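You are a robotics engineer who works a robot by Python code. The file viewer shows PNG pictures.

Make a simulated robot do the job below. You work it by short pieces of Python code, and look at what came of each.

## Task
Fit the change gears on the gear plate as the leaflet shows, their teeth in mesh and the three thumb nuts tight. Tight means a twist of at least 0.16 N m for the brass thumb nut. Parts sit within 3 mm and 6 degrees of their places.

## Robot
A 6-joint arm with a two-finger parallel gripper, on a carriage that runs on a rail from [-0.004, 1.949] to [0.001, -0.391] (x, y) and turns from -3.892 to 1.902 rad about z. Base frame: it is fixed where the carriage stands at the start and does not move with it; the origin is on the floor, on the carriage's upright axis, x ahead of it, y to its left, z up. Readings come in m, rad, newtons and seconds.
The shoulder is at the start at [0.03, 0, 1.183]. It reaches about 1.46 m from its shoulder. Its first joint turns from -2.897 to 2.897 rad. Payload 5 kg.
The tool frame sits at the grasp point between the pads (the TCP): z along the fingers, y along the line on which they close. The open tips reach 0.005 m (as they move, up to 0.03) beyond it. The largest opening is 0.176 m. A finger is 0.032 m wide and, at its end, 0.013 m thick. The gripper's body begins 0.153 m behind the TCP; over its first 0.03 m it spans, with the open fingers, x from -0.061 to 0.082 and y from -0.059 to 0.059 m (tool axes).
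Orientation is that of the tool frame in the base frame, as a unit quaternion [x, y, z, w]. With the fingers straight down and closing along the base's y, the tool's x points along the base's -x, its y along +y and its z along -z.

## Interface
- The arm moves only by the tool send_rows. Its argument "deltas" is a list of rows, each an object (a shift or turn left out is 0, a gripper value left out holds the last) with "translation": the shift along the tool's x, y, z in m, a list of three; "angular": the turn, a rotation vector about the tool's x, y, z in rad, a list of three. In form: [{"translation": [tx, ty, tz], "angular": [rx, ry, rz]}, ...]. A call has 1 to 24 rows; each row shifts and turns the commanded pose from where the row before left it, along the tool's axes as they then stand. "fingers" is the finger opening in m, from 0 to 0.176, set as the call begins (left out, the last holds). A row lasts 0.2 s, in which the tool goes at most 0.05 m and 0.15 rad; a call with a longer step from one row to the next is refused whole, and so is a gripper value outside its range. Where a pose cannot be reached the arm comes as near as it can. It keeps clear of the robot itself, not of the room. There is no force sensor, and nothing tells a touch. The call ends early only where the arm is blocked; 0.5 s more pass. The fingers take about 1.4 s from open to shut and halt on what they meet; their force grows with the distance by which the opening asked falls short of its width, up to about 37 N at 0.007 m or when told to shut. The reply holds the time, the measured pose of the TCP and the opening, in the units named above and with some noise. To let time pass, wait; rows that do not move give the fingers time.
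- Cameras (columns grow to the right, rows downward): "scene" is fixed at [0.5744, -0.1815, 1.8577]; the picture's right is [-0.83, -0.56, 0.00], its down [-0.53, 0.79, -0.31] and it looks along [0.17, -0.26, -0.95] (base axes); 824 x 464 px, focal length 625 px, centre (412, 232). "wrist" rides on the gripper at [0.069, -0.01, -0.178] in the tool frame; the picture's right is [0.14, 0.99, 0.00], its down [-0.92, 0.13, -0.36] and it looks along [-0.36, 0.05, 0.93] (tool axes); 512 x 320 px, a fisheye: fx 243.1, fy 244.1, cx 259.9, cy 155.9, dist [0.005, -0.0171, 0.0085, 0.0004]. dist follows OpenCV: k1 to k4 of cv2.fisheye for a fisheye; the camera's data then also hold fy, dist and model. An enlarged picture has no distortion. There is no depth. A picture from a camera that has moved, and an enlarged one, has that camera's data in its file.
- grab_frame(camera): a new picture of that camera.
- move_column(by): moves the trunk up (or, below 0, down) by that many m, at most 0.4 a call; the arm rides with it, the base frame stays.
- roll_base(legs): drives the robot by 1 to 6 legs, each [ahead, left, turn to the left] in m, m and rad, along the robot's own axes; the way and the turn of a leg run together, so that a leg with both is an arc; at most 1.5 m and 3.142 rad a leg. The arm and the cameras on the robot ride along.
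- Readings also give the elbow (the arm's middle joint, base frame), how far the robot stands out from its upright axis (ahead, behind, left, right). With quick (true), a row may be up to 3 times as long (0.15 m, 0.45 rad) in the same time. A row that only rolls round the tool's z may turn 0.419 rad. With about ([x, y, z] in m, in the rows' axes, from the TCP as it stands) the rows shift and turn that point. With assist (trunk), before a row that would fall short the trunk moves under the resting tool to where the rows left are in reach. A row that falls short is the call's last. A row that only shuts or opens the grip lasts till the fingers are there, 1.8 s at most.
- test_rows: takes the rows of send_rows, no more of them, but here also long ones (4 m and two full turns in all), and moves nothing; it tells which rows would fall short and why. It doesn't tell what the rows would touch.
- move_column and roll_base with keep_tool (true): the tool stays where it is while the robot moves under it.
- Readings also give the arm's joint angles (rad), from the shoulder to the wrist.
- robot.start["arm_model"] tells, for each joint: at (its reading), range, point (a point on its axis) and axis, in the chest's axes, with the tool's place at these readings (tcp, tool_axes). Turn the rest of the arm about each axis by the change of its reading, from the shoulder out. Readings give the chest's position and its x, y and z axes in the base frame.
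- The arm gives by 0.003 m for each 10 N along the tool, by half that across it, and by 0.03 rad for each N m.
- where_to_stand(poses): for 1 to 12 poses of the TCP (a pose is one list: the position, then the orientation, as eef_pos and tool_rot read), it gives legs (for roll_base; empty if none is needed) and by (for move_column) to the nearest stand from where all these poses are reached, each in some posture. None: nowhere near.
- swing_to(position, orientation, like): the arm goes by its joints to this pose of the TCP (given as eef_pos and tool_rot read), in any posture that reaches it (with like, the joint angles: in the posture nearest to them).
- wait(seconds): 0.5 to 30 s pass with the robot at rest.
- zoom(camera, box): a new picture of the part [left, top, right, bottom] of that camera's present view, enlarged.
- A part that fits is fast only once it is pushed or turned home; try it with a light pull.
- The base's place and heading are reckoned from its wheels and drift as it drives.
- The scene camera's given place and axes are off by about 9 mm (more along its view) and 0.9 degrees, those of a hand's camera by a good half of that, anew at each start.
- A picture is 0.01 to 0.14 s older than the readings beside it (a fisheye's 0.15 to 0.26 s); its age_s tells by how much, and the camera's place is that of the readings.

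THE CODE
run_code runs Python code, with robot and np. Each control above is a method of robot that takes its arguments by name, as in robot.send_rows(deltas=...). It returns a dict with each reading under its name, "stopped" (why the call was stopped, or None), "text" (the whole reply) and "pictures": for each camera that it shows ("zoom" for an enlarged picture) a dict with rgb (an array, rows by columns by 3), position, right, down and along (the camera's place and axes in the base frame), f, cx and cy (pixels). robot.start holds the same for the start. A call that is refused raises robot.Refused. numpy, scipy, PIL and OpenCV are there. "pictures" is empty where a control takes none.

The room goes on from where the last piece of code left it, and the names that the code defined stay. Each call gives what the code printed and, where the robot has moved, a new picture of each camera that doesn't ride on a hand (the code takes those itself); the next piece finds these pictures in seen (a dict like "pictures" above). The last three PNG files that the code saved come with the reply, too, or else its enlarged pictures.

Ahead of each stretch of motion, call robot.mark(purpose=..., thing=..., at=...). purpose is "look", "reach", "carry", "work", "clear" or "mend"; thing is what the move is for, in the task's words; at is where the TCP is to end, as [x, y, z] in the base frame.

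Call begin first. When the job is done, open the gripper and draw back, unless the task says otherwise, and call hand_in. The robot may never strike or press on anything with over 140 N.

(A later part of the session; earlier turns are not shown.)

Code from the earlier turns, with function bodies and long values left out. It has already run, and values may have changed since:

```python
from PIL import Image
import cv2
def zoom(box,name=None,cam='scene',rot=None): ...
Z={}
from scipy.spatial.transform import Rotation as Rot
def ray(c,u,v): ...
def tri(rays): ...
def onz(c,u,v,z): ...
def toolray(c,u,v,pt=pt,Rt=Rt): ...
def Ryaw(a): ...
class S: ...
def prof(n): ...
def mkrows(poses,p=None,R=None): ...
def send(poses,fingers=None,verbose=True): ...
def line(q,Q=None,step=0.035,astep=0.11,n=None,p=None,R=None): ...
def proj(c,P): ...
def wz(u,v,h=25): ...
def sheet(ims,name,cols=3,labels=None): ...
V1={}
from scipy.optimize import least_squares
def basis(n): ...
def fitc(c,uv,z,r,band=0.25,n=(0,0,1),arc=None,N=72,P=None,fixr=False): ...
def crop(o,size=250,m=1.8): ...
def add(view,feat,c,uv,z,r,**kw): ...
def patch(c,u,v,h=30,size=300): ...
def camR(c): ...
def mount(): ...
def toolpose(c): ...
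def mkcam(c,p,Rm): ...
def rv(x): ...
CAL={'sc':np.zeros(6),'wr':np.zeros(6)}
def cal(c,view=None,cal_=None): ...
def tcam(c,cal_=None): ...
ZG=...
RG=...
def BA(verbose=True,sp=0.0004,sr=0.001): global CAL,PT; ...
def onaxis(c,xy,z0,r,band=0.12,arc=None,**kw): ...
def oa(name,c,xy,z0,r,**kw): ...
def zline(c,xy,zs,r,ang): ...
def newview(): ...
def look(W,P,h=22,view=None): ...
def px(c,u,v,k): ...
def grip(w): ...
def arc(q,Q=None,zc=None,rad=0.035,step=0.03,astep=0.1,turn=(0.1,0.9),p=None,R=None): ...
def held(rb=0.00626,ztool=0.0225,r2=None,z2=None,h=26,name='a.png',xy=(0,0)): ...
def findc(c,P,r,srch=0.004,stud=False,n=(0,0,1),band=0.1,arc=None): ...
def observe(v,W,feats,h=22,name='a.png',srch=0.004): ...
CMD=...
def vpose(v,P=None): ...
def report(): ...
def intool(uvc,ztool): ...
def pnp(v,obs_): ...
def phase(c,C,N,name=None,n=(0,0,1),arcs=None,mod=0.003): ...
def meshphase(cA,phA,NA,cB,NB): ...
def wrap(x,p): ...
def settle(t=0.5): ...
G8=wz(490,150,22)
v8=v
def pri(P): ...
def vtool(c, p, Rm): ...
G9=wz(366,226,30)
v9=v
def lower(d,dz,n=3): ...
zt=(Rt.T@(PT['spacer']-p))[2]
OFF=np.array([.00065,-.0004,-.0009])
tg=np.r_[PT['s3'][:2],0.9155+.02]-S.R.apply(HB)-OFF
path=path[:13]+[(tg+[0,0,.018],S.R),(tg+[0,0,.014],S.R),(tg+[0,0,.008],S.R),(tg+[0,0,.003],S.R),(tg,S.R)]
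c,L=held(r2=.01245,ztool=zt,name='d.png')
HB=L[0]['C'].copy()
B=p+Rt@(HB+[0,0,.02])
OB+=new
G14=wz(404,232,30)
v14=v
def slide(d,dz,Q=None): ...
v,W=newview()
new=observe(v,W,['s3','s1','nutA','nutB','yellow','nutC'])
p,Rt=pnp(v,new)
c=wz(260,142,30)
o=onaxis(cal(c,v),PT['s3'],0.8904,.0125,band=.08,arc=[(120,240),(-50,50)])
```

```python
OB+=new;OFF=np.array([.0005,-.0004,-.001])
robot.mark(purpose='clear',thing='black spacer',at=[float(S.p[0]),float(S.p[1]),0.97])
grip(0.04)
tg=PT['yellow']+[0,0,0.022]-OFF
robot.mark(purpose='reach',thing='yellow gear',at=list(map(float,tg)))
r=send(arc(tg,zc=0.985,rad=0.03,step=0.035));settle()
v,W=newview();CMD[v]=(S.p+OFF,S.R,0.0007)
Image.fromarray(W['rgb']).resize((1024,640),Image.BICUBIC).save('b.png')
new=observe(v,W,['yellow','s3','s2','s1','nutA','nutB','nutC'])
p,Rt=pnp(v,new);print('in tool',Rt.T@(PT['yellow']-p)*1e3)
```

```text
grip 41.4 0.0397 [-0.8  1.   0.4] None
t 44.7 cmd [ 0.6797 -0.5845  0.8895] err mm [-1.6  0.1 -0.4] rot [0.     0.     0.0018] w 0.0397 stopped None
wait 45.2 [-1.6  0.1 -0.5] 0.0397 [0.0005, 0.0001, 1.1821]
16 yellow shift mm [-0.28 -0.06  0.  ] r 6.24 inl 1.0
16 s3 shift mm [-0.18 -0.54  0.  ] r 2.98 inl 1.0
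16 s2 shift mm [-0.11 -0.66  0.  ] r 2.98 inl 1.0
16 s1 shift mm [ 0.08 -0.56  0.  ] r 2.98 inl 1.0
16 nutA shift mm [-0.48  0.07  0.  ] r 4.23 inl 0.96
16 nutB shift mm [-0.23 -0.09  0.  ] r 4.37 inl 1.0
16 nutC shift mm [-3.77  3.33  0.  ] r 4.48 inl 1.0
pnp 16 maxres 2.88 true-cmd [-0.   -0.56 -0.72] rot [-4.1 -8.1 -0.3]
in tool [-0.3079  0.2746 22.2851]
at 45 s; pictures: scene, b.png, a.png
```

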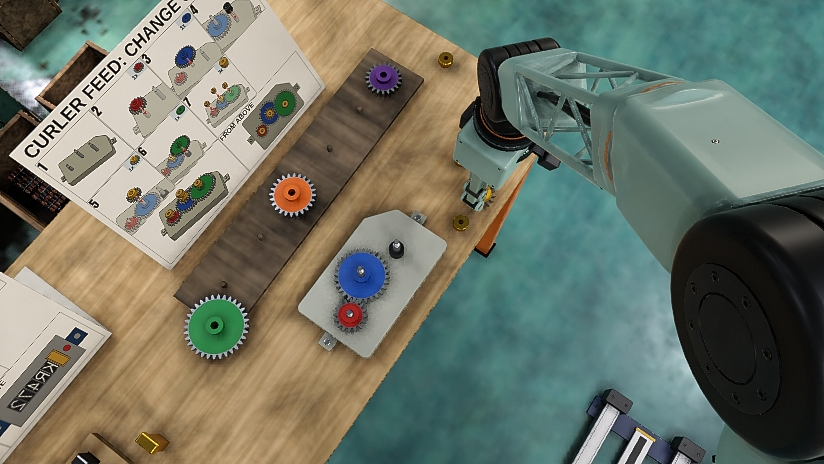

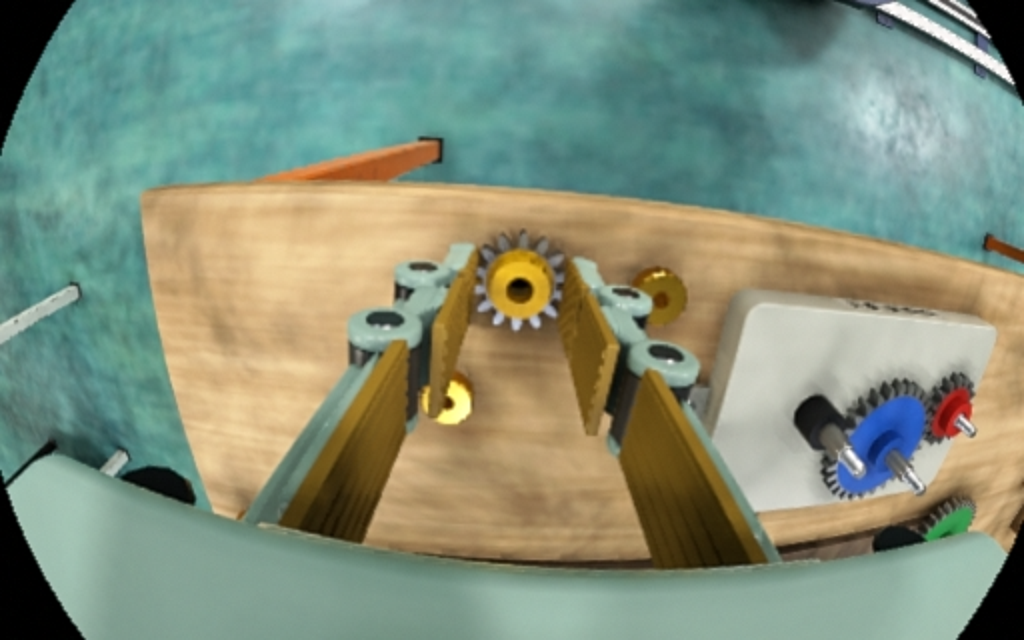

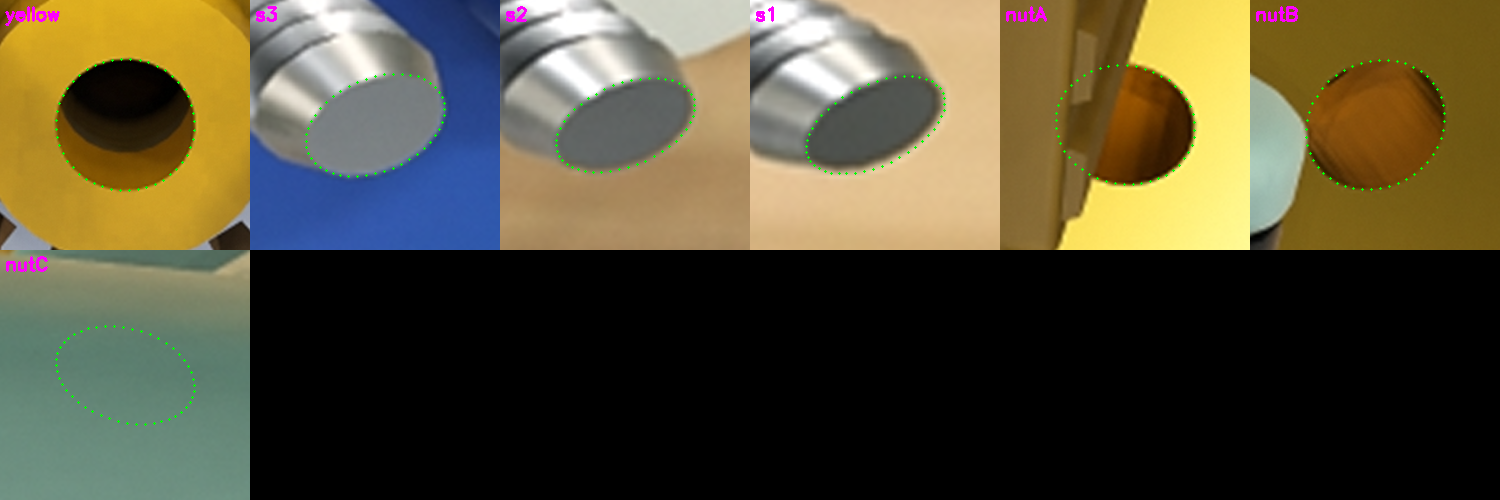

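```python
new=[o for o in new if o['feat'] not in('nutC','nutA')]
p,Rt=pnp(v,new);zt=(Rt.T@(PT['yellow']-p))[2];print('in tool',Rt.T@(PT['yellow']-p)*1e3)
OB+=new
grip(0.018)
c,L=held(r2=.0135,ztool=zt,name='d.png');HB=L[0]['C'].copy()
zoom([320,225,430,340],'a.png');
```

```text
pnp 16 maxres 0.29 true-cmd [ 0.42 -0.65 -0.8 ] rot [-0.9  1.5  3.3]
in tool [-0.1006  0.2795 22.1971]
grip 45.9 0.0268 [-1.6  0.1 -0.5] None
bore [-0.16 -0.08 22.2 ] r 6.26 by radius [-0.21 -0.07 22.35] 1.0
ring [-0.14 -0.07 22.2 ] r 13.47 by radius [-0.29 -0.04 22.63] 0.8611111111111112
at 46 s; pictures: scene, d.png, a.png
```

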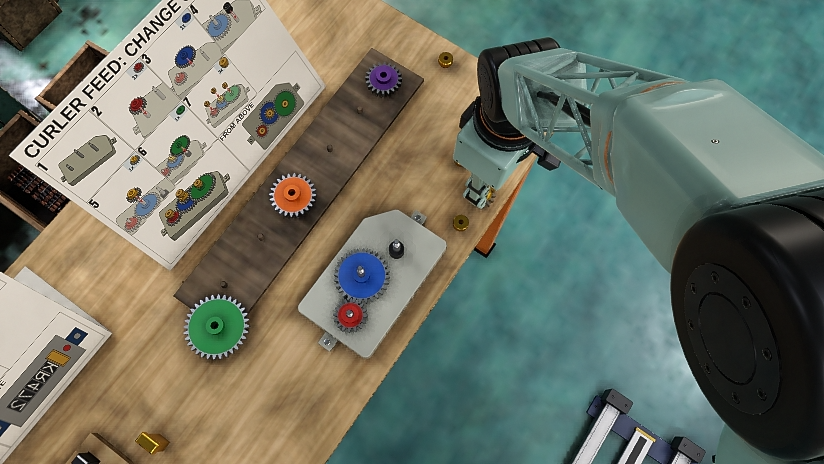

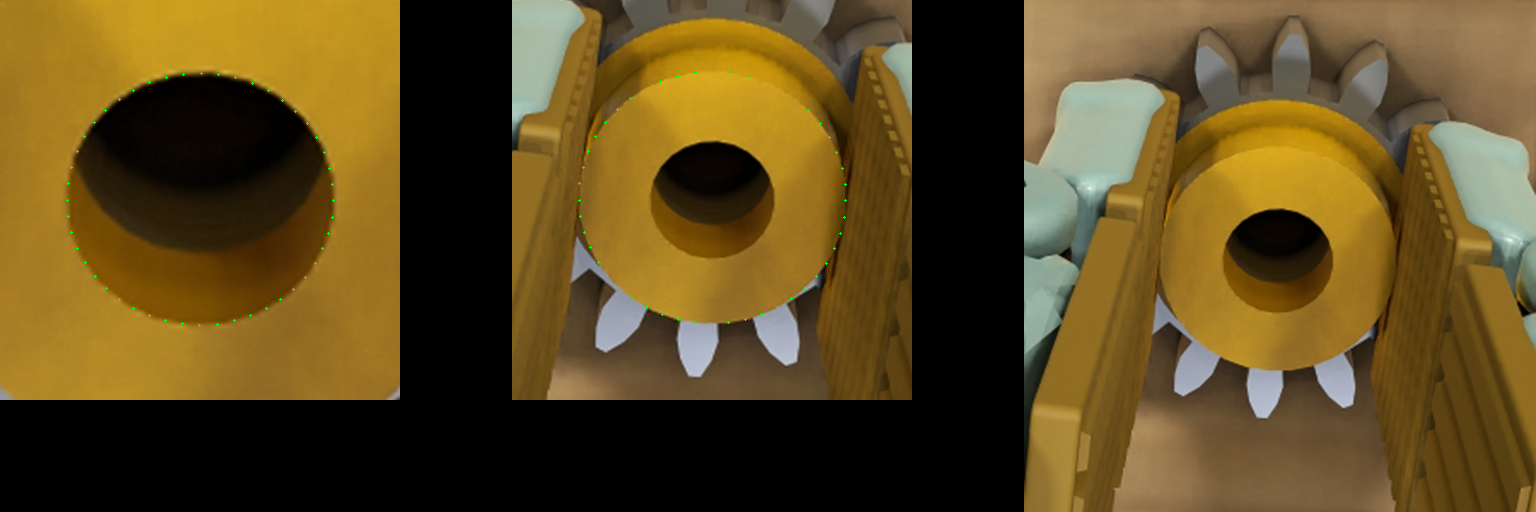

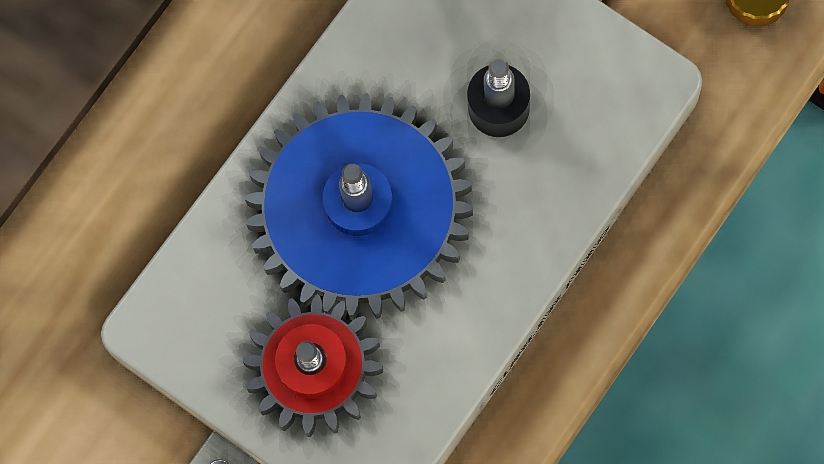

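```python
def onto(tg,Q=None,zc=0.992,**kw):
    Q=S.R if Q is None else Q
    path=arc(tg+[0,0,.018],Q,zc=zc,rad=0.02,step=0.035,**kw)
    return path+[(tg+[0,0,z],Q) for z in(.014,.008,.003,0)]
tg=np.r_[PT['s2'][:2],0.9155+.02]-S.R.apply(HB)-OFF
robot.mark(purpose='carry',thing='yellow gear',at=[float(tg[0]),float(tg[1]),0.933])
r=send(onto(tg));settle()
v,W=newview();CMD[v]=(S.p+OFF,S.R,0.0007)
new=observe(v,W,['s3','s2','s1','nutA','nutB','nutC','purple'])
p,Rt=pnp(v,new)
c,L=held(r2=.0135,ztool=zt,name='d.png');HB=L[0]['C'].copy()
B=p+Rt@(HB+[0,0,.02]);print('bottom',B,'off',(PT['s2']-B)*1e3)
```

```text
t 50.3 cmd [ 0.7579 -0.3471  0.9587] err mm [-0.5 -1.2 -1.2] rot [0.     0.     0.0018] w 0.0268 stopped None
wait 50.8 [-0.4 -0.   0. ] 0.0268 [0.0006, 0.0001, 1.1821]
17 s3 shift mm [ 0.69 -0.91  0.  ] r 2.98 inl 1.0
17 s2 shift mm [ 0.94 -0.61  0.  ] r 2.98 inl 1.0
17 s1 shift mm [ 0.94 -0.37  0.  ] r 2.98 inl 1.0
17 nutA shift mm [ 0.15 -1.36  0.  ] r 4.36 inl 1.0
17 nutB shift mm [ 0.18 -1.05  0.  ] r 4.37 inl 1.0
17 nutC shift mm [ 0.06 -1.72  0.  ] r 4.28 inl 1.0
17 purple shift mm [ 0.51 -1.71  0.  ] r 6.21 inl 1.0
pnp 17 maxres 0.43 true-cmd [ 0.53 -0.14 -0.95] rot [-0.5 -0.9  3. ]
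bore [-0.16 -0.05 22.2 ] r 6.25 by radius [-0.24 -0.04 22.42] 0.9444444444444444
ring [-0.14 -0.05 22.2 ] r 13.46 by radius [-0.36 -0.02 22.83] 0.9444444444444444
bottom [ 0.7586 -0.3473  0.9156] off [-0.0697 -0.2727 11.6659]
at 51 s; pictures: scene, a.png, d.png
```

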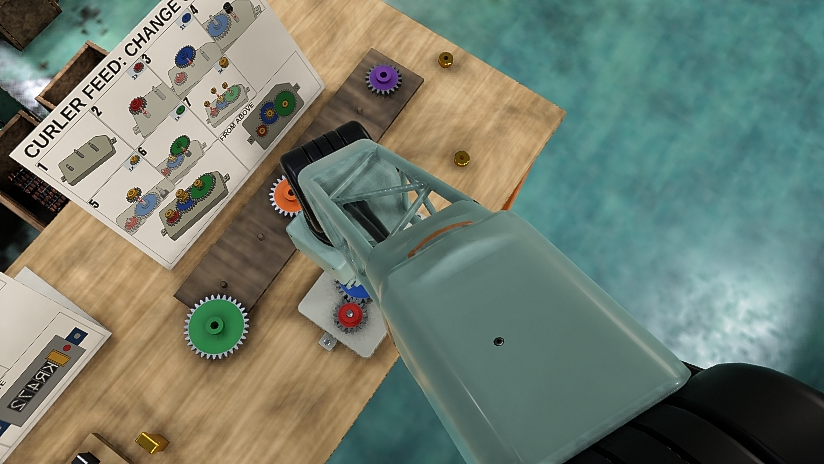

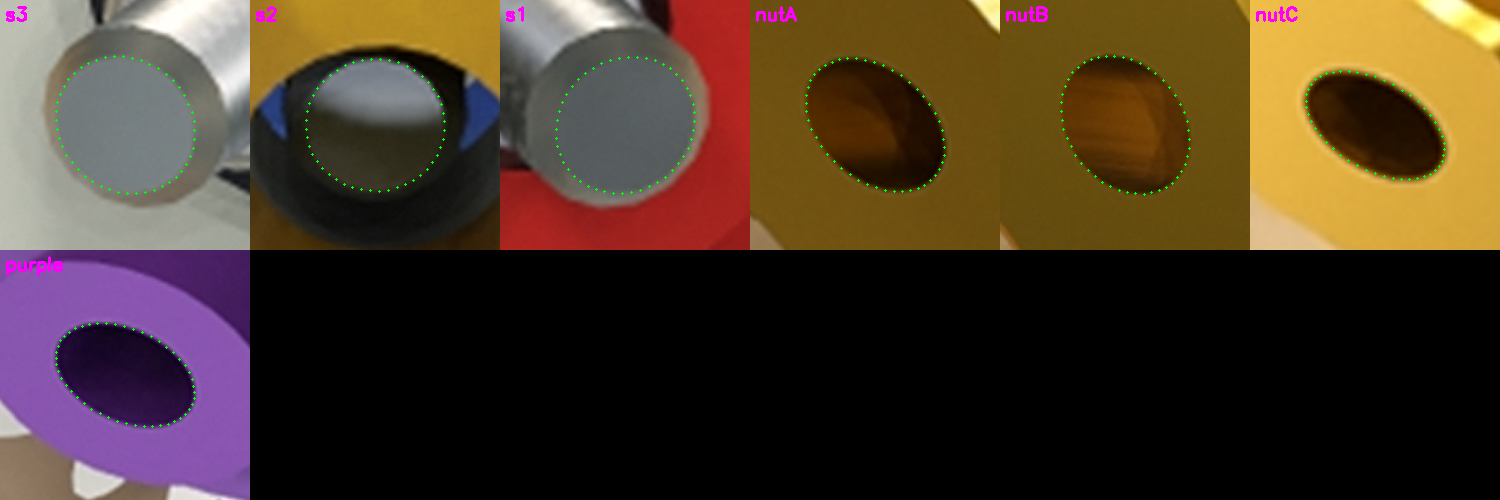

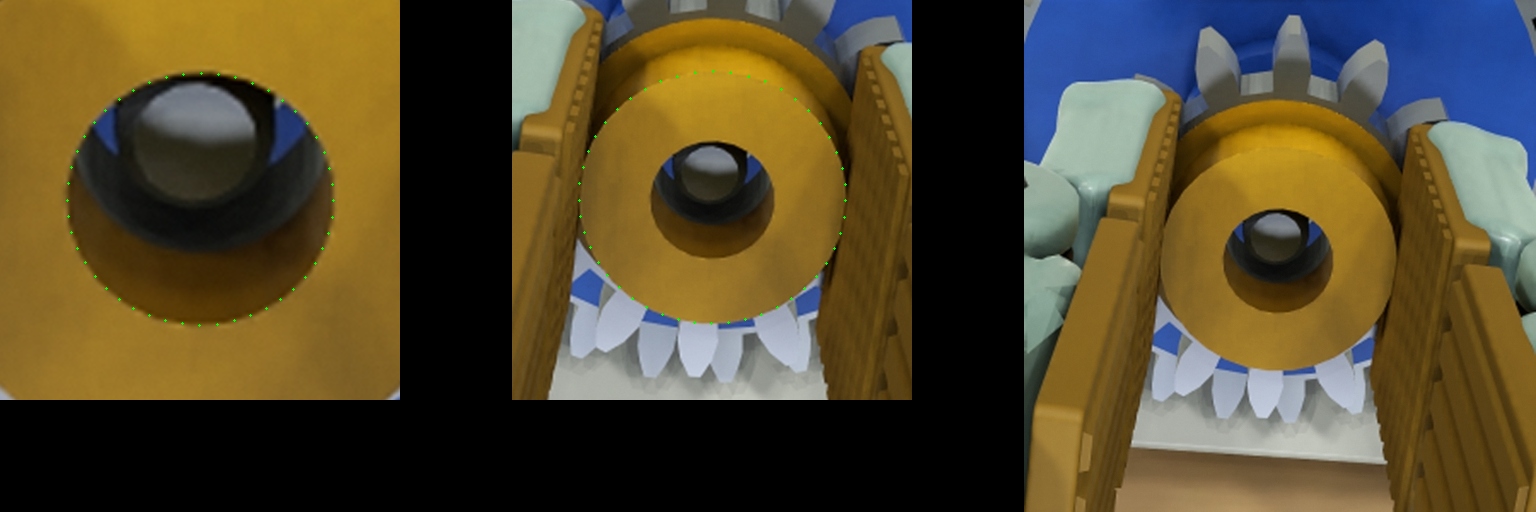

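```python
OB+=new
r=slide((PT['s2']-B)*.6,0.8904-B[2]);settle()
v,W=newview();CMD[v]=(S.p+OFF,S.R,0.001)
new=observe(v,W,['s3','s2','s1','nutA','nutB','nutC'])
p,Rt=pnp(v,new)
c=wz(260,142,30)
o=onaxis(cal(c,v),PT['s2'],0.9104,.0135,band=.06,arc=[(120,240),(-50,50)]);print('yellow top z',o['z'],o['rr'],o['miss'],'bottom',p+Rt@(HB+[0,0,.02]))
sheet([c,crop(o,500)],'c.png',cols=2)
OB+=new
# pose of the green gear from all views
for k in range(9,14):
    if k in CMD: CMD[k]=(CMD[k][0]+OFF,CMD[k][1],0.0008)
D=BA(verbose=False,sp=0.002,sr=0.003);report()
print([d for d in D if np.abs(d[2]).max()>0.5 and d[1]!='fing']);print(CAL['wr']*1e3);print(PT)
GV=[(cal(Z['green']),(339.5,259)),(cal(V1['green'],1),(250,256)),(cal(G8,v8),(398,274)),(cal(G9,v9),(222,276)),(cal(G14,v14),(252,269))]
print(tri([ray(c_,*uv) for c_,uv in GV]))
```

```text
t 52.5 cmd [ 0.7578 -0.3473  0.9335] err mm [ 0.2 -0.2  0.6] rot [ 0.0019 -0.0021  0.0038] w 0.0268 stopped None
wait 53.0 [-0.1 -0.4  0.6] 0.0268 [0.0006, 0.0001, 1.1821]
18 s3 shift mm [ 0.52 -1.04  0.  ] r 2.98 inl 1.0
18 s2 shift mm [ 0.64 -0.59  0.  ] r 2.98 inl 1.0
18 s1 shift mm [ 0.46 -0.26  0.  ] r 2.98 inl 1.0
18 nutA shift mm [ 0.6  -1.23  0.  ] r 4.35 inl 1.0
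18 nutB shift mm [ 0.29 -1.17  0.  ] r 4.38 inl 1.0
18 nutC shift mm [ 0.67 -1.14  0.  ] r 4.26 inl 1.0
pnp 18 maxres 0.46 true-cmd [ 0.37 -0.44 -1.15] rot [-0.  -0.6  3.4]
yellow top z 0.909725160093164 0.013495781483726219 0.0001467570842267901 bottom [ 0.7584 -0.3478  0.8902]
cost 54.31410083620909 n 522
0 true-cmd mm [ 0.51 -0.12  0.09] rot mrad [-0.1 -0.  -0.1] read-true [-0.11 -0.38  0.71]
1 true-cmd mm [-0.58 -0.68  0.67] rot mrad [ 0.5  4.6 -3.4] read-true [ 0.68  0.58 -0.37]
2 true-cmd mm [ 0.31 -0.68  1.58] rot mrad [ 2.1  3.7 -2.5] read-true [-1.63  0.32  1.52]
3 true-cmd mm [0.14 0.11 1.78] rot mrad [ 0.7  2.6 -1.5] read-true [-0.12  0.1  -1.38]
4 true-cmd mm [ 0.4  -0.21 -0.74] rot mrad [ 0.9  1.3 -2. ] read-true [-0.44  0.16  0.63]
5 true-cmd mm [ 0.11 -0.12  1.93] rot mrad [ 0.6 -1.1 -1.9] read-true [-1.43  0.   -1.74]
6 true-cmd mm [-0.02  0.09 -0.1 ] rot mrad [ 0.9 -0.1 -1.8] read-true [-1.5  -2.    0.69]
8 true-cmd mm [-0.15 -0.11  0.27] rot mrad [ 0.1  0.1 -2.8] read-true [-2.09  0.32  0.81]
9 true-cmd mm [-0.24 -0.63  0.33] rot mrad [-0.3 -1.8  2.7] read-true [-1.53  0.93  1.85]
10 true-cmd mm [0.2  0.59 0.09] rot mrad [-0.5 -1.9  2.8] read-true [-0.35  1.44  1.31]
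11 true-cmd mm [-0.04 -0.12 -0.24] rot mrad [ 0.7 -1.   2. ] read-true [-0.64  0.6   1.16]
12 true-cmd mm [ 0.34  0.13 -0.07] rot mrad [-0.3 -1.2  2.6] read-true [-1.32 -0.54  0.79]
13 true-cmd mm [ 0.12 -0.23  0.56] rot mrad [ 0.  -0.9  2.4] read-true [-1.27 -0.07  1.89]
14 true-cmd mm [-0.4  -0.1  -0.06] rot mrad [-0.3 -0.5  2.7] read-true [-0.52  0.51  1.74]
15 true-cmd mm [-0.11  0.2  -0.11] rot mrad [-0.3 -0.3  2.8] read-true [-1.37  1.2   1.33]
16 true-cmd mm [-0.14 -0.18  0.19] rot mrad [-0.4  0.2  2.8] read-true [-1.92  0.71  0.35]
17 true-cmd mm [0.02 0.28 0.16] rot mrad [-0.2 -0.8  2.9] read-true [-0.88  0.11  0.85]
18 true-cmd mm [-0.15 -0.02 -0.02] rot mrad [ 0.4 -0.8  3.3] read-true [-0.47 -0.02  1.58]
[]
[ 0.2293 -1.9609 -4.1596 -3.7461 -7.3843  3.649 ]
{'red': array([ 0.8148, -0.5092,  0.8666]), 'yellow': array([ 0.6801, -0.5849,  0.8666]), 'spacer': array([ 0.8149, -0.6004,  0.8665]), 'nutA': array([ 0.7435, -0.6172,  0.8646]), 'nutB': array([ 0.6801, -0.5185,  0.8646]), 'nutC': array([ 0.8763, -0.7649,  0.8646]), 'blue': array([ 0.9405, -0.5   ,  0.8765]), 'orange': array([ 0.9384, -0.395 ,  0.8765]), 'purple': array([ 0.944 , -0.665 ,  0.8765]), 's3': array([ 0.7373, -0.4135,  0.9273]), 's2': array([ 0.7585, -0.3475,  0.9273]), 's1': array([ 0.7356, -0.2853,  0.9072])}
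(array([ 0.8992, -0.1517,  0.8763]), [np.float64(0.00016299407416500743), np.float64(0.00022747728783105103), np.float64(4.194698453662033e-05), np.float64(7.972747191660256e-05), np.float64(0.000314235137022067)])
at 53 s; pictures: scene, a.png, c.png
```

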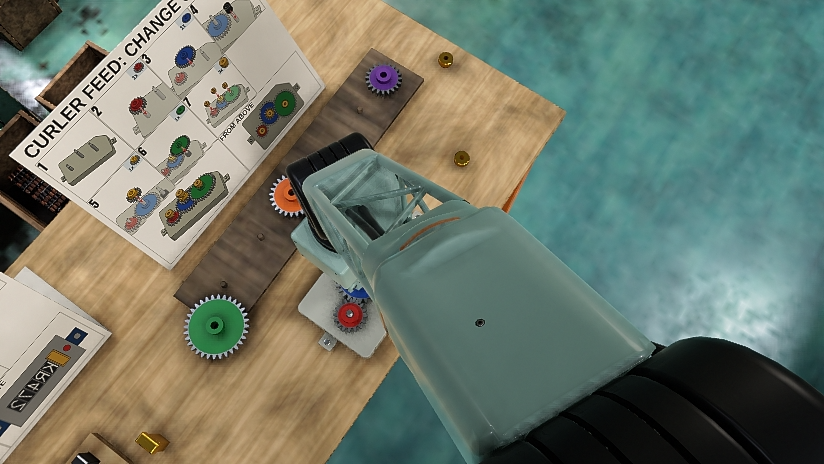

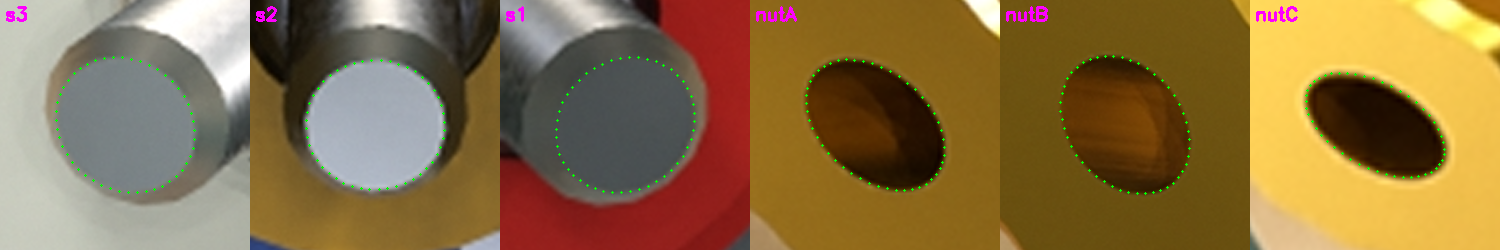

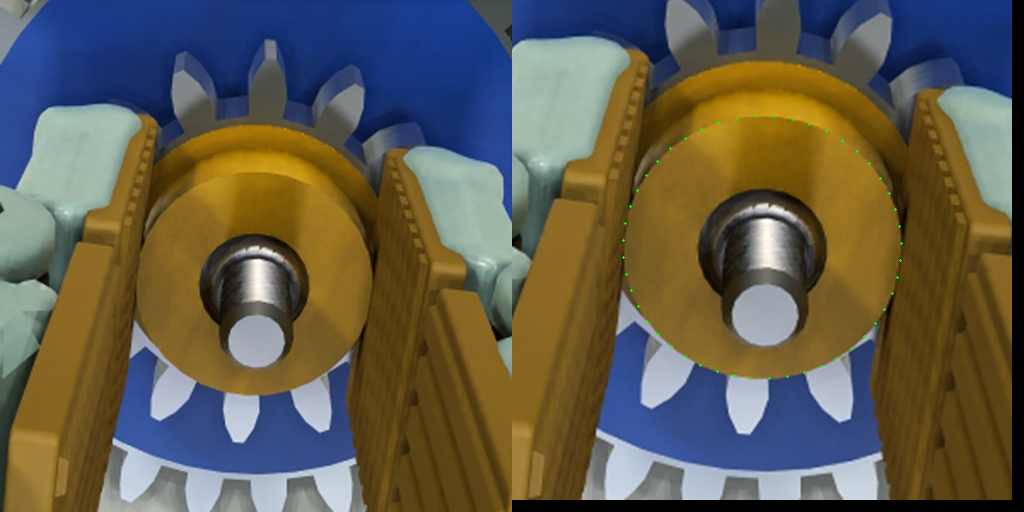

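```python
Hg=tri([ray(c_,*uv) for c_,uv in GV])[0]
def nrm(a): n=np.array([a[0],a[1],1.]);return n/np.linalg.norm(n)
def green_edges(c_):
    im=cv2.GaussianBlur(c_['rgb'],(0,0),0.8).astype(float)
    m=((im[...,1]-np.maximum(im[...,0],im[...,2]))/(im[...,1]+10)>0.2).astype(np.uint8)
    cs,_=cv2.findContours(m,cv2.RETR_EXTERNAL,cv2.CHAIN_APPROX_NONE);e=max(cs,key=cv2.contourArea)[:,0,:].astype(float)
    H_,W_=m.shape;e=e[(e[:,0]>2)&(e[:,1]>2)&(e[:,0]<W_-3)&(e[:,1]<H_-3)]
    return e[::5]
E=[(c_,green_edges(c_)) for c_,_ in GV]
def rays(c_,e):
    d=np.outer((e[:,0]-c_['cx'])/c_['f'],c_['right'])+np.outer((e[:,1]-c_['cy'])/c_['f'],c_['down'])+c_['along'];return d
def resg(x):
    C=x[:3];n=nrm(x[3:5]);out=[]
    for c_,e in E:
        d=rays(c_,e);t=((C-c_['position'])@n)/(d@n);X=c_['position']+d*t[:,None];out+=list((np.linalg.norm(X-C,axis=1)-x[5])/0.0003)
    return np.array(out)
f=least_squares(resg,np.r_[Hg-[0,0,.01],0,0,.044],x_scale=[1e-3]*3+[.02]*2+[1e-3],loss='cauchy')
Cg=f.x[:3];ng=nrm(f.x[3:5]);print(Cg,ng,'tilt',np.degrees(np.arccos(ng[2])),'r',f.x[5],np.median(np.abs(f.fun)),'hub-disc',Hg-Cg)
ims=[]
for i in(0,4):
    ph,im=phase(GV[i][0],Cg,32,n=ng);ims.append(im)
sheet(ims,'c.png',cols=2)
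```

```text
[ 0.8993 -0.1515  0.8664] [-0.0001 -0.0043  1.    ] tilt 0.24805650854838793 r 0.043152051040450196 0.4659608743961518 hub-disc [-0.0001 -0.0001  0.0099]
phase 2.3 of 11.25 score 85.5
phase 2.35 of 11.25 score 50.1
at 53 s; pictures: c.png
```

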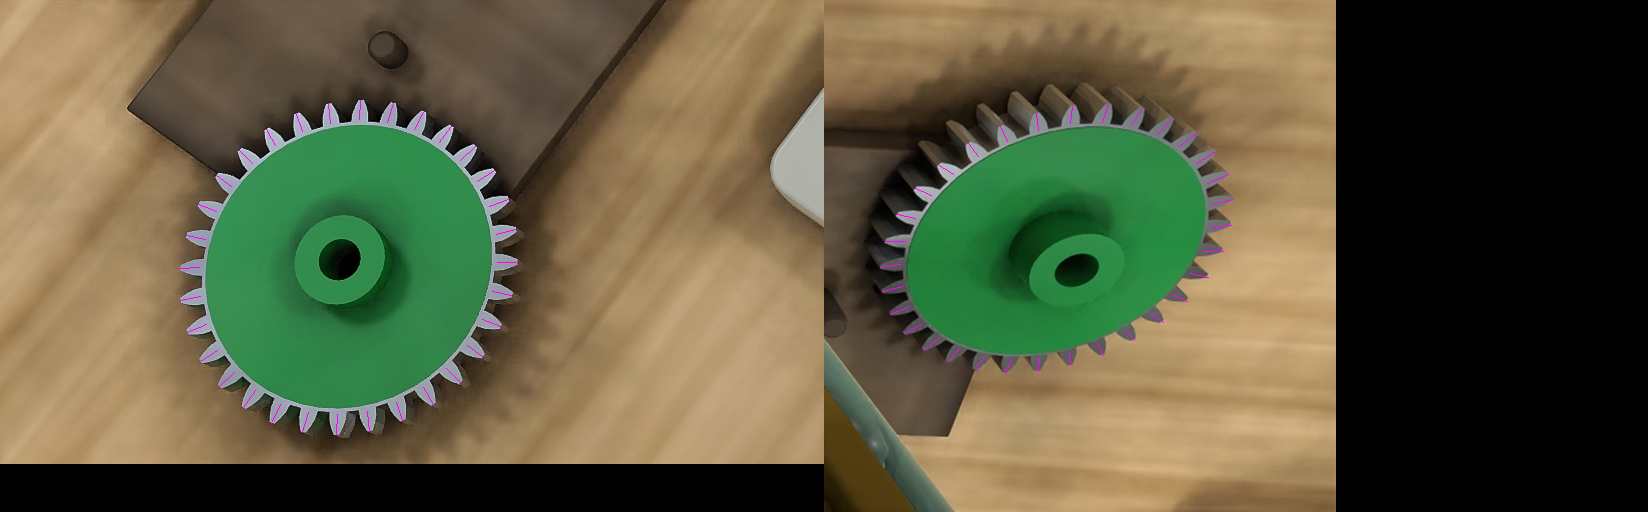

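```python
PT['green']=Hg.copy();ZG['green']='zgr';RG['green']='rg'
scc=cal(Z['green']);print('rack corner',onz(scc,422,324,.8565),onz(scc,128,108,.8565))
OFF=np.array([.00045,-.0004,-.0009])
robot.mark(purpose='clear',thing='yellow gear',at=[float(S.p[0]),float(S.p[1]),0.97])
grip(0.042)
tg=Hg+[0,0,0.0226]-OFF
robot.mark(purpose='reach',thing='green gear',at=list(map(float,tg)))
path=arc(tg+[0,0,.012],zc=0.985,rad=0.03,step=0.035)+[(tg+[0,0,z],S.R) for z in(.007,.003,.001,0)]
r=send(path);settle()
v,W=newview();CMD[v]=(S.p+OFF,S.R,0.0007)
Image.fromarray(W['rgb']).resize((1024,640),Image.BICUBIC).save('b.png')
new=observe(v,W,['green','s3','s2','s1','orange','purple'])
p,Rt=pnp(v,new);print('in tool',Rt.T@(PT['green']-p)*1e3)
```

```text
rack corner [ 0.8724 -0.1501  0.8565] [ 0.9903 -0.1494  0.8565]
grip 53.5 0.0422 [-0.3 -0.7  0.6] None
t 57.7 cmd [ 0.8987 -0.1513  0.8998] err mm [-0.7 -1.   0.8] rot [-0.0001 -0.002   0.0018] w 0.0422 stopped None
wait 58.2 [-0.7 -1.   0.6] 0.0422 [0.0005, 0.0001, 1.1821]
19 green shift mm [ 0.99 -0.92  0.  ] r 6.28 inl 1.0
s3 out of view
s2 out of view
s1 out of view
19 orange shift mm [ 0.83 -1.77  0.  ] r 6.25 inl 1.0
purple out of view
pnp 19 maxres 0.02 true-cmd [ 0.36 -0.13 -0.95] rot [ 0.2 -0.4  3.1]
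in tool [-0.1011 -0.2702 22.5524]
at 58 s; pictures: scene, b.png, a.png
```

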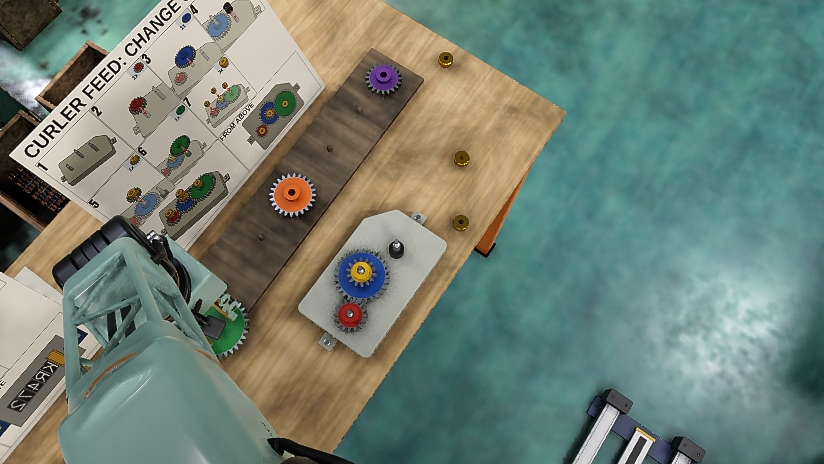

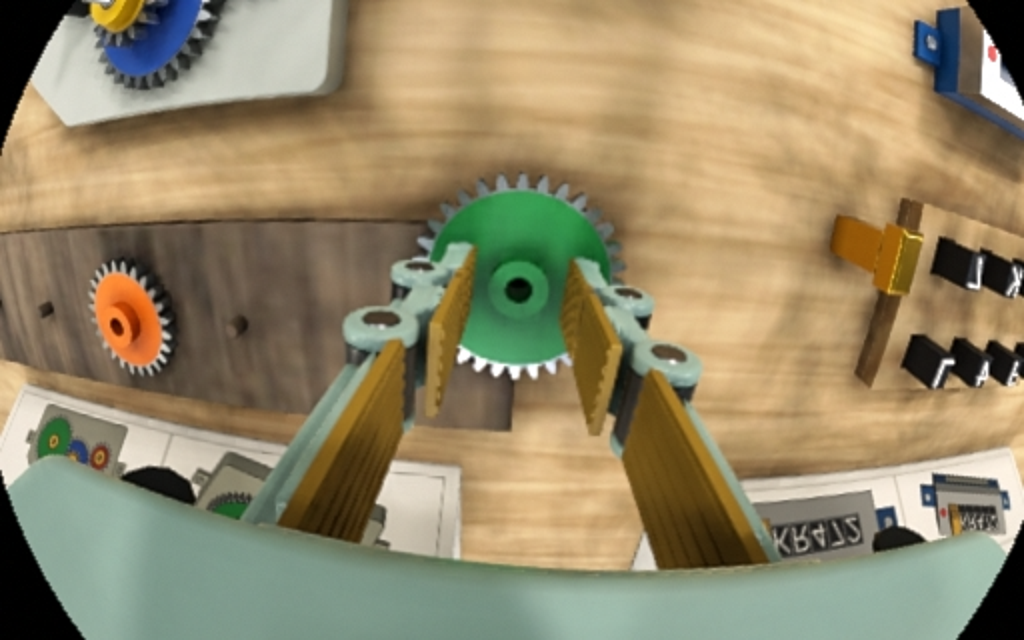

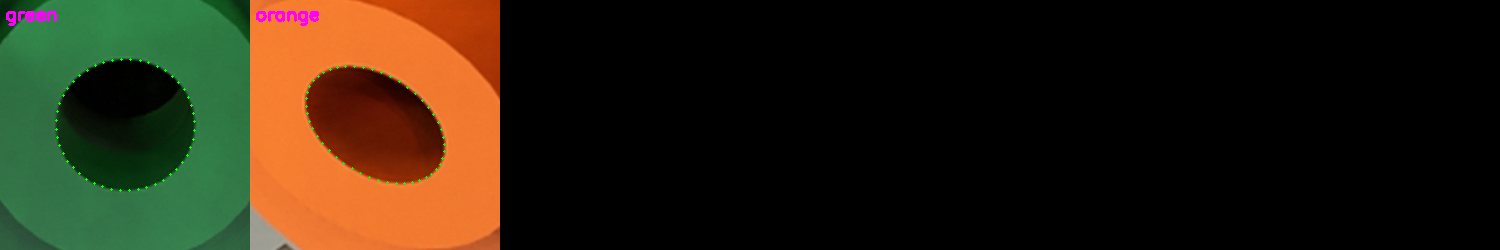

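```python
zt=(Rt.T@(PT['green']-p))[2]
grip(0.018);settle()
c,L=held(r2=.0135,ztool=zt,name='d.png');HB=L[0]['C'].copy()
cb=wz(260,140,62)
phG,i2=phase(vtool(cb,p,Rt),p+Rt@(HB+[0,0,.01]),32,arcs=[(110,250),(-25,20)])
zs=zoom([335,248,388,296]);phY,i1=phase(cal(zs),np.r_[PT['s2'][:2],0.9003],14)
dG=wrap(meshphase(PT['s2'],phY,14,PT['s3'],32)-phG,360/32);print('turn',dG)
sheet([i1,i2],'c.png',cols=2)
```

```text
grip 59.0 0.0269 [-0.7 -1.1  0.6] None
wait 59.5 [-0.7 -1.1  0.6] 0.0269 [0.0005, 0.0001, 1.1821]
bore [-0.09 -0.02 22.55] r 6.25 by radius [-0.24  0.   22.98] 1.0
ring [-0.1  -0.03 22.55] r 13.46 by radius [-0.29 -0.   23.1 ] 0.9722222222222222
phase 2.25 of 11.25 score 57.1
phase 25.7 of 25.71 score 54.7
turn -5.35315448390952
at 60 s; pictures: scene, d.png, c.png
```

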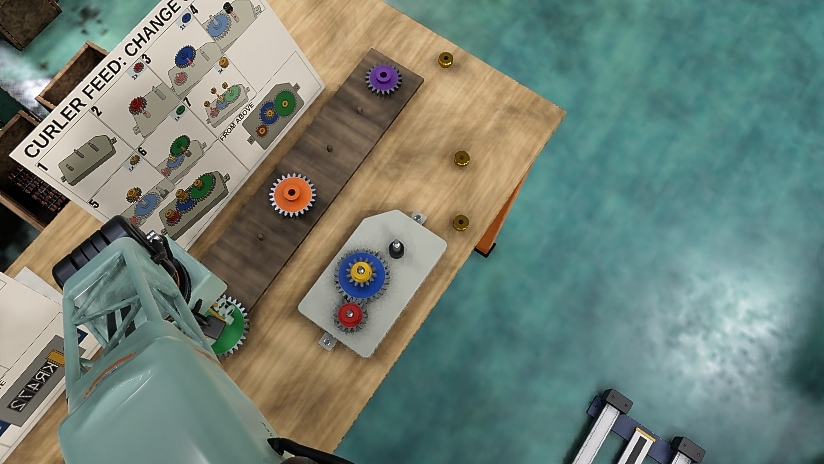

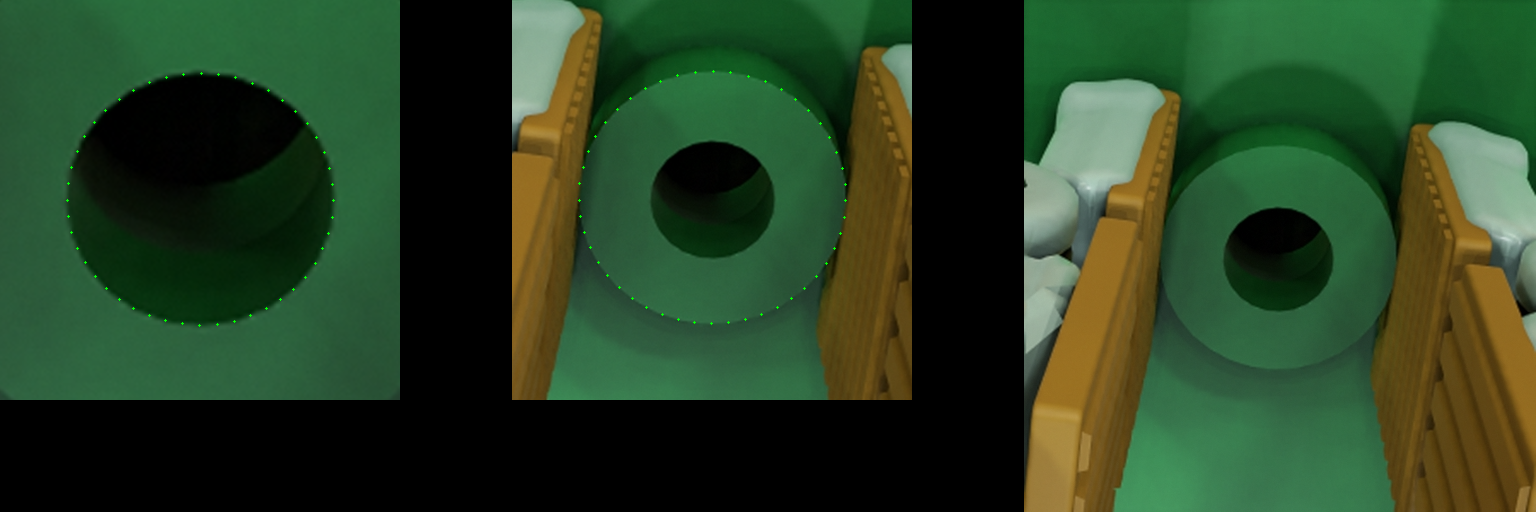

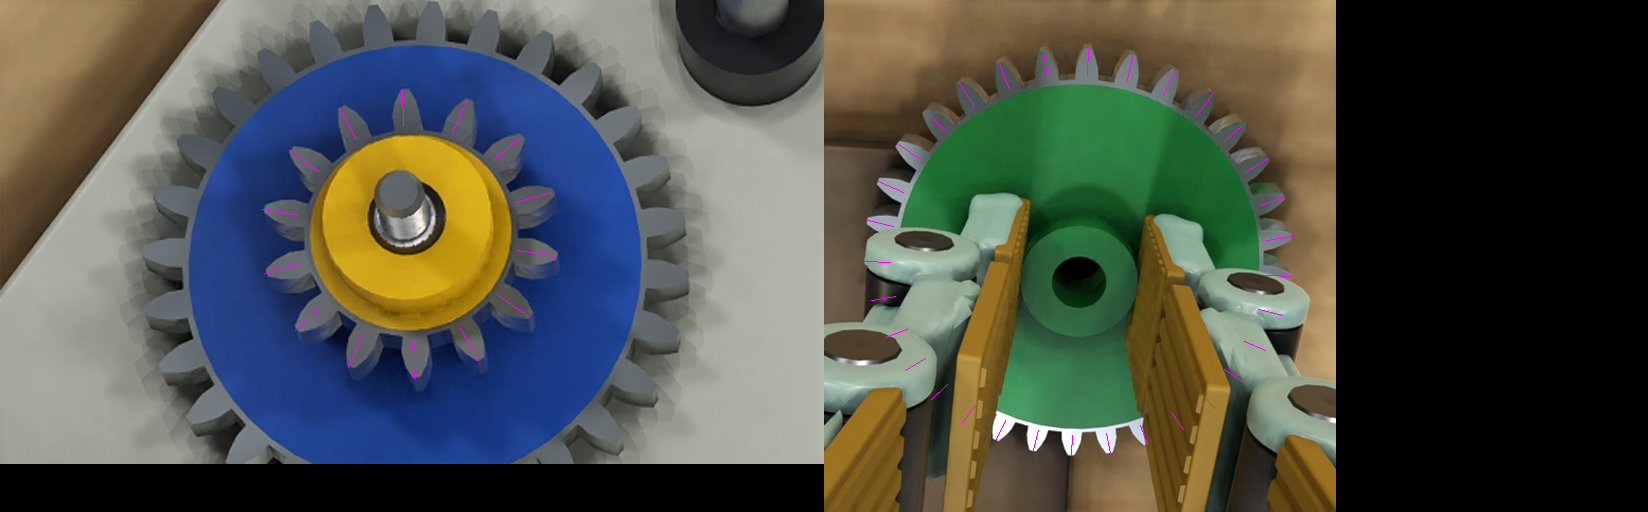

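```python
Q=Rot.from_euler('z',np.radians(dG+11.25))*S.R
tg=np.r_[PT['s3'][:2],0.9155+.02]-Q.apply(HB)-OFF
robot.mark(purpose='carry',thing='green gear',at=[float(tg[0]),float(tg[1]),0.934])
r=send(onto(tg,Q,zc=0.994,turn=(0.25,0.8)));settle()
v,W=newview();CMD[v]=(S.p+OFF,S.R,0.0007)
Image.fromarray(W['rgb']).resize((1024,640),Image.BICUBIC).save('b.png')
new=observe(v,W,['s3','s2','s1','nutA','nutB','nutC','purple','orange'])
p,Rt=pnp(v,new)
c,L=held(r2=.0135,ztool=zt,name='d.png');HB=L[0]['C'].copy()
B=p+Rt@(HB+[0,0,.02]);print('bottom',B,'off',(PT['s3']-B)*1e3)
cb=wz(260,140,62)
phG,i2=phase(cal(cb,v),p+Rt@(HB+[0,0,.01]),32,arcs=[(110,250),(-20,25)])
dG=wrap(meshphase(PT['s2'],phY,14,PT['s3'],32)-phG,360/32);print('turn',dG)
sheet([i2,c],'c.png',cols=2)
```

```text
t 64.3 cmd [ 0.7368 -0.4131  0.959 ] err mm [-0.2  0.5 -0.5] rot [-0.002  -0.     -0.0011] w 0.0269 stopped None
wait 64.8 [-0.2  0.5 -0.3] 0.0269 [0.0007, -0.0, 1.1821]
20 s3 shift mm [ 2.59 -1.93  0.  ] r 2.98 inl 1.0
20 s2 shift mm [-0.75  0.75  0.  ] r 2.98 inl 1.0
20 s1 shift mm [-0.18 -2.28  0.  ] r 2.98 inl 1.0
20 nutA shift mm [-0.49 -0.92  0.  ] r 4.36 inl 1.0
20 nutB shift mm [-0.2  -1.31  0.  ] r 4.35 inl 1.0
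20 nutC shift mm [-1.29 -0.21  0.  ] r 4.27 inl 1.0
20 purple shift mm [-1.93 -0.38  0.  ] r 6.17 inl 1.0
20 orange shift mm [-1.91 -1.93  0.  ] r 6.19 inl 1.0
pnp 20 maxres 22.38 true-cmd [ 0.47 -0.3  -1.23] rot [-0.8 -0.9 -0.5]
bore [-0.11 -0.03 22.55] r 6.25 by radius [-0.23 -0.01 22.91] 0.7222222222222222
ring [-0.1  -0.03 22.55] r 13.46 by radius [-0.3  -0.   23.12] 0.9722222222222222
bottom [ 0.7374 -0.4134  0.9152] off [-0.0708 -0.05   12.1756]
phase 7.9 of 11.25 score 44.7
turn 0.24684551609047922
at 65 s; pictures: scene, a.png, d.png, c.png
```

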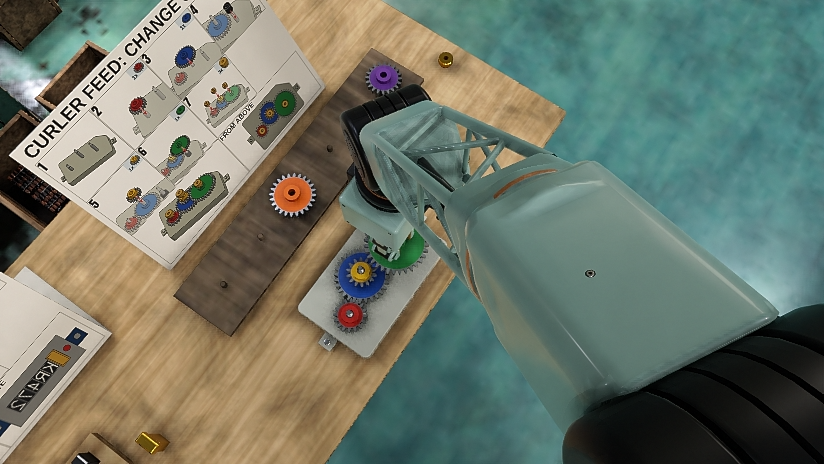

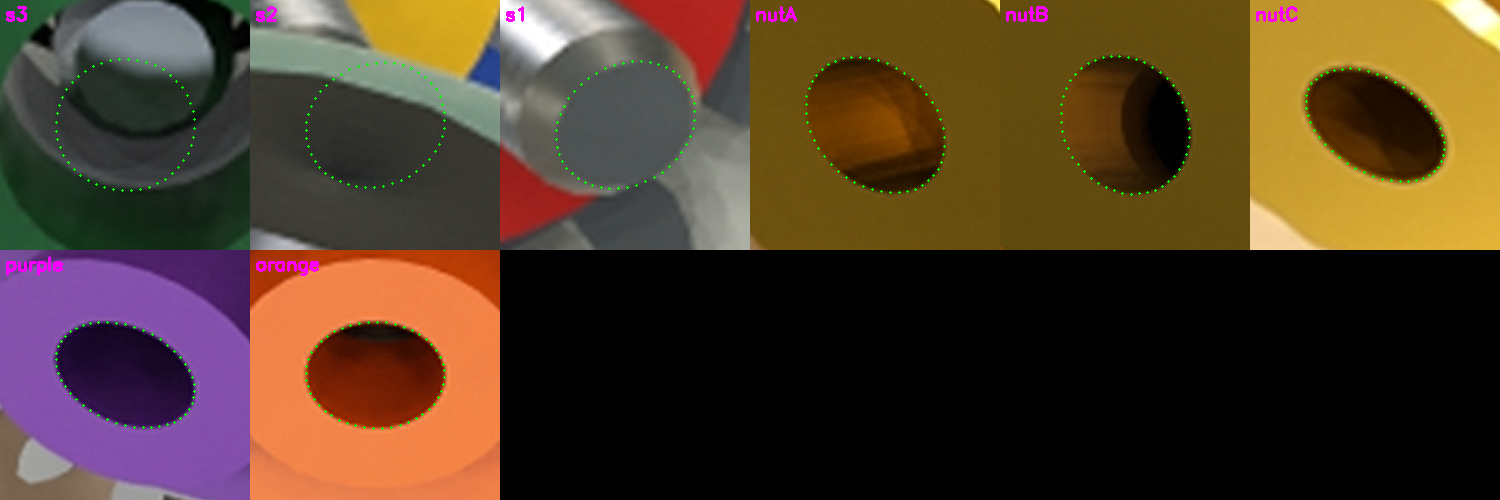

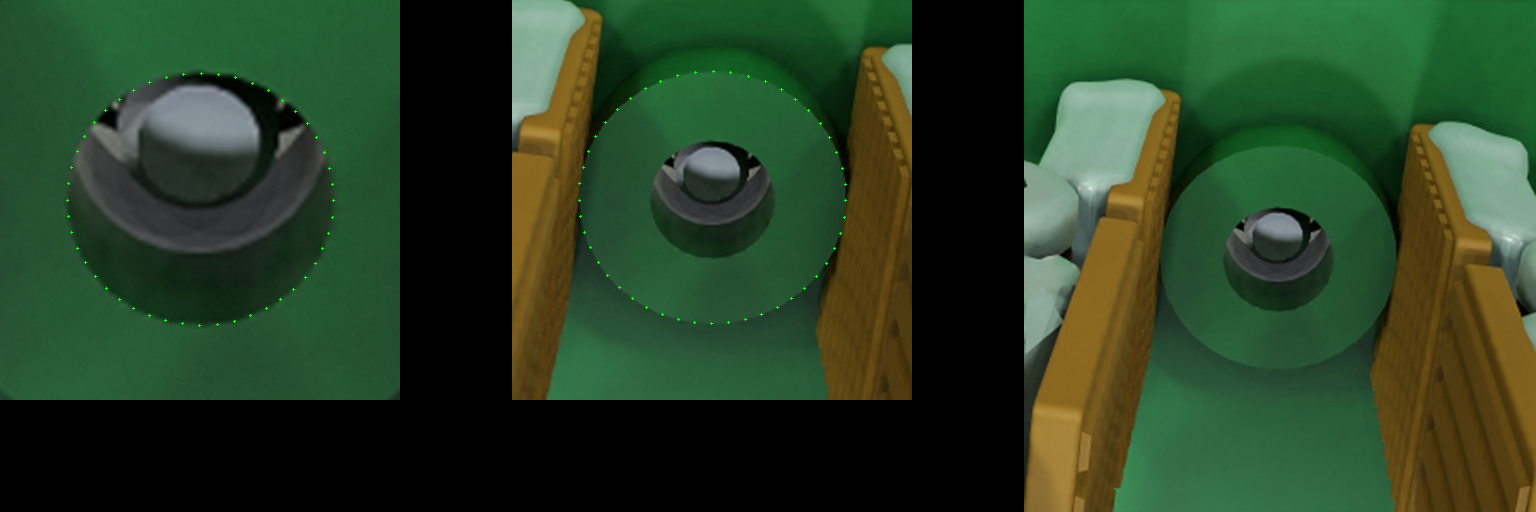

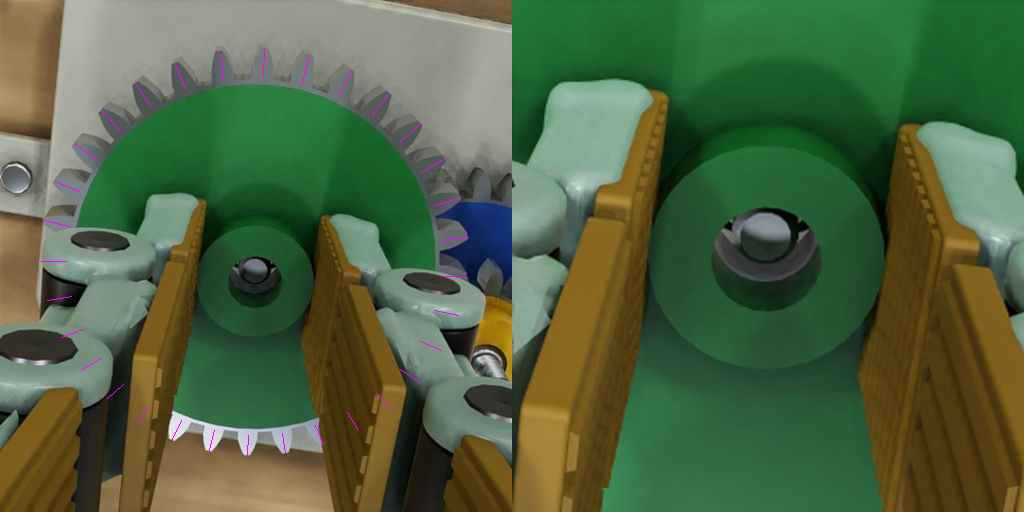

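```python
new=[o for o in new if o['feat'] not in('s2','s3')]
p,Rt=pnp(v,new);OB+=new
B=p+Rt@(HB+[0,0,.02]);d=PT['s3']-B;print('off',d*1e3)
assert np.linalg.norm(d[:2])<0.0006
Q=Rot.from_euler('z',np.radians(0.25))*S.R
r=slide(d*.6,0.8904-B[2],Q);settle()
v,W=newview();CMD[v]=(S.p+OFF,S.R,0.001)
new=observe(v,W,['s3','s1','nutA','nutB','nutC'])
p,Rt=pnp(v,new)
c=wz(260,142,30);cb=wz(260,140,62)
o=onaxis(cal(cb,v),PT['s3'],0.9004,.0433,band=.04,arc=[(120,240),(-15,15)]);print('green disc z',o['z'],o['rr'],o['miss'],'bottom',p+Rt@(HB+[0,0,.02]))
sheet([c,cb],'c.png',cols=2)
zoom([340,225,420,295],'d.png');
```

```text
pnp 20 maxres 0.26 true-cmd [ 0.56 -0.29 -1.12] rot [-0.8 -0.2 -0.5]
off [-0.1296 -0.061  12.0656]
t 66.5 cmd [ 0.7367 -0.4131  0.9341] err mm [-0.4  0.9  1. ] rot [-0.002  -0.     -0.0035] w 0.0269 stopped None
wait 67.0 [-0.4  0.8  1. ] 0.0269 [0.0006, -0.0, 1.1821]
21 s3 shift mm [ 1.29 -0.63  0.  ] r 2.98 inl 1.0
21 s1 shift mm [ 1.36 -0.54  0.  ] r 2.98 inl 1.0
21 nutA shift mm [ 1.01 -0.25  0.  ] r 4.36 inl 1.0
21 nutB shift mm [ 1.17 -0.51  0.  ] r 4.36 inl 1.0
21 nutC shift mm [0.35 0.45 0.  ] r 4.29 inl 1.0
pnp 21 maxres 0.23 true-cmd [ 0.73 -0.07 -1.17] rot [-0.4  0.5 -4.5]
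green disc z 0.9010426650505653 0.04310876064877351 0.00015571908709198688 bottom [ 0.7375 -0.4132  0.8903]
at 67 s; pictures: scene, a.png, c.png, d.png
```

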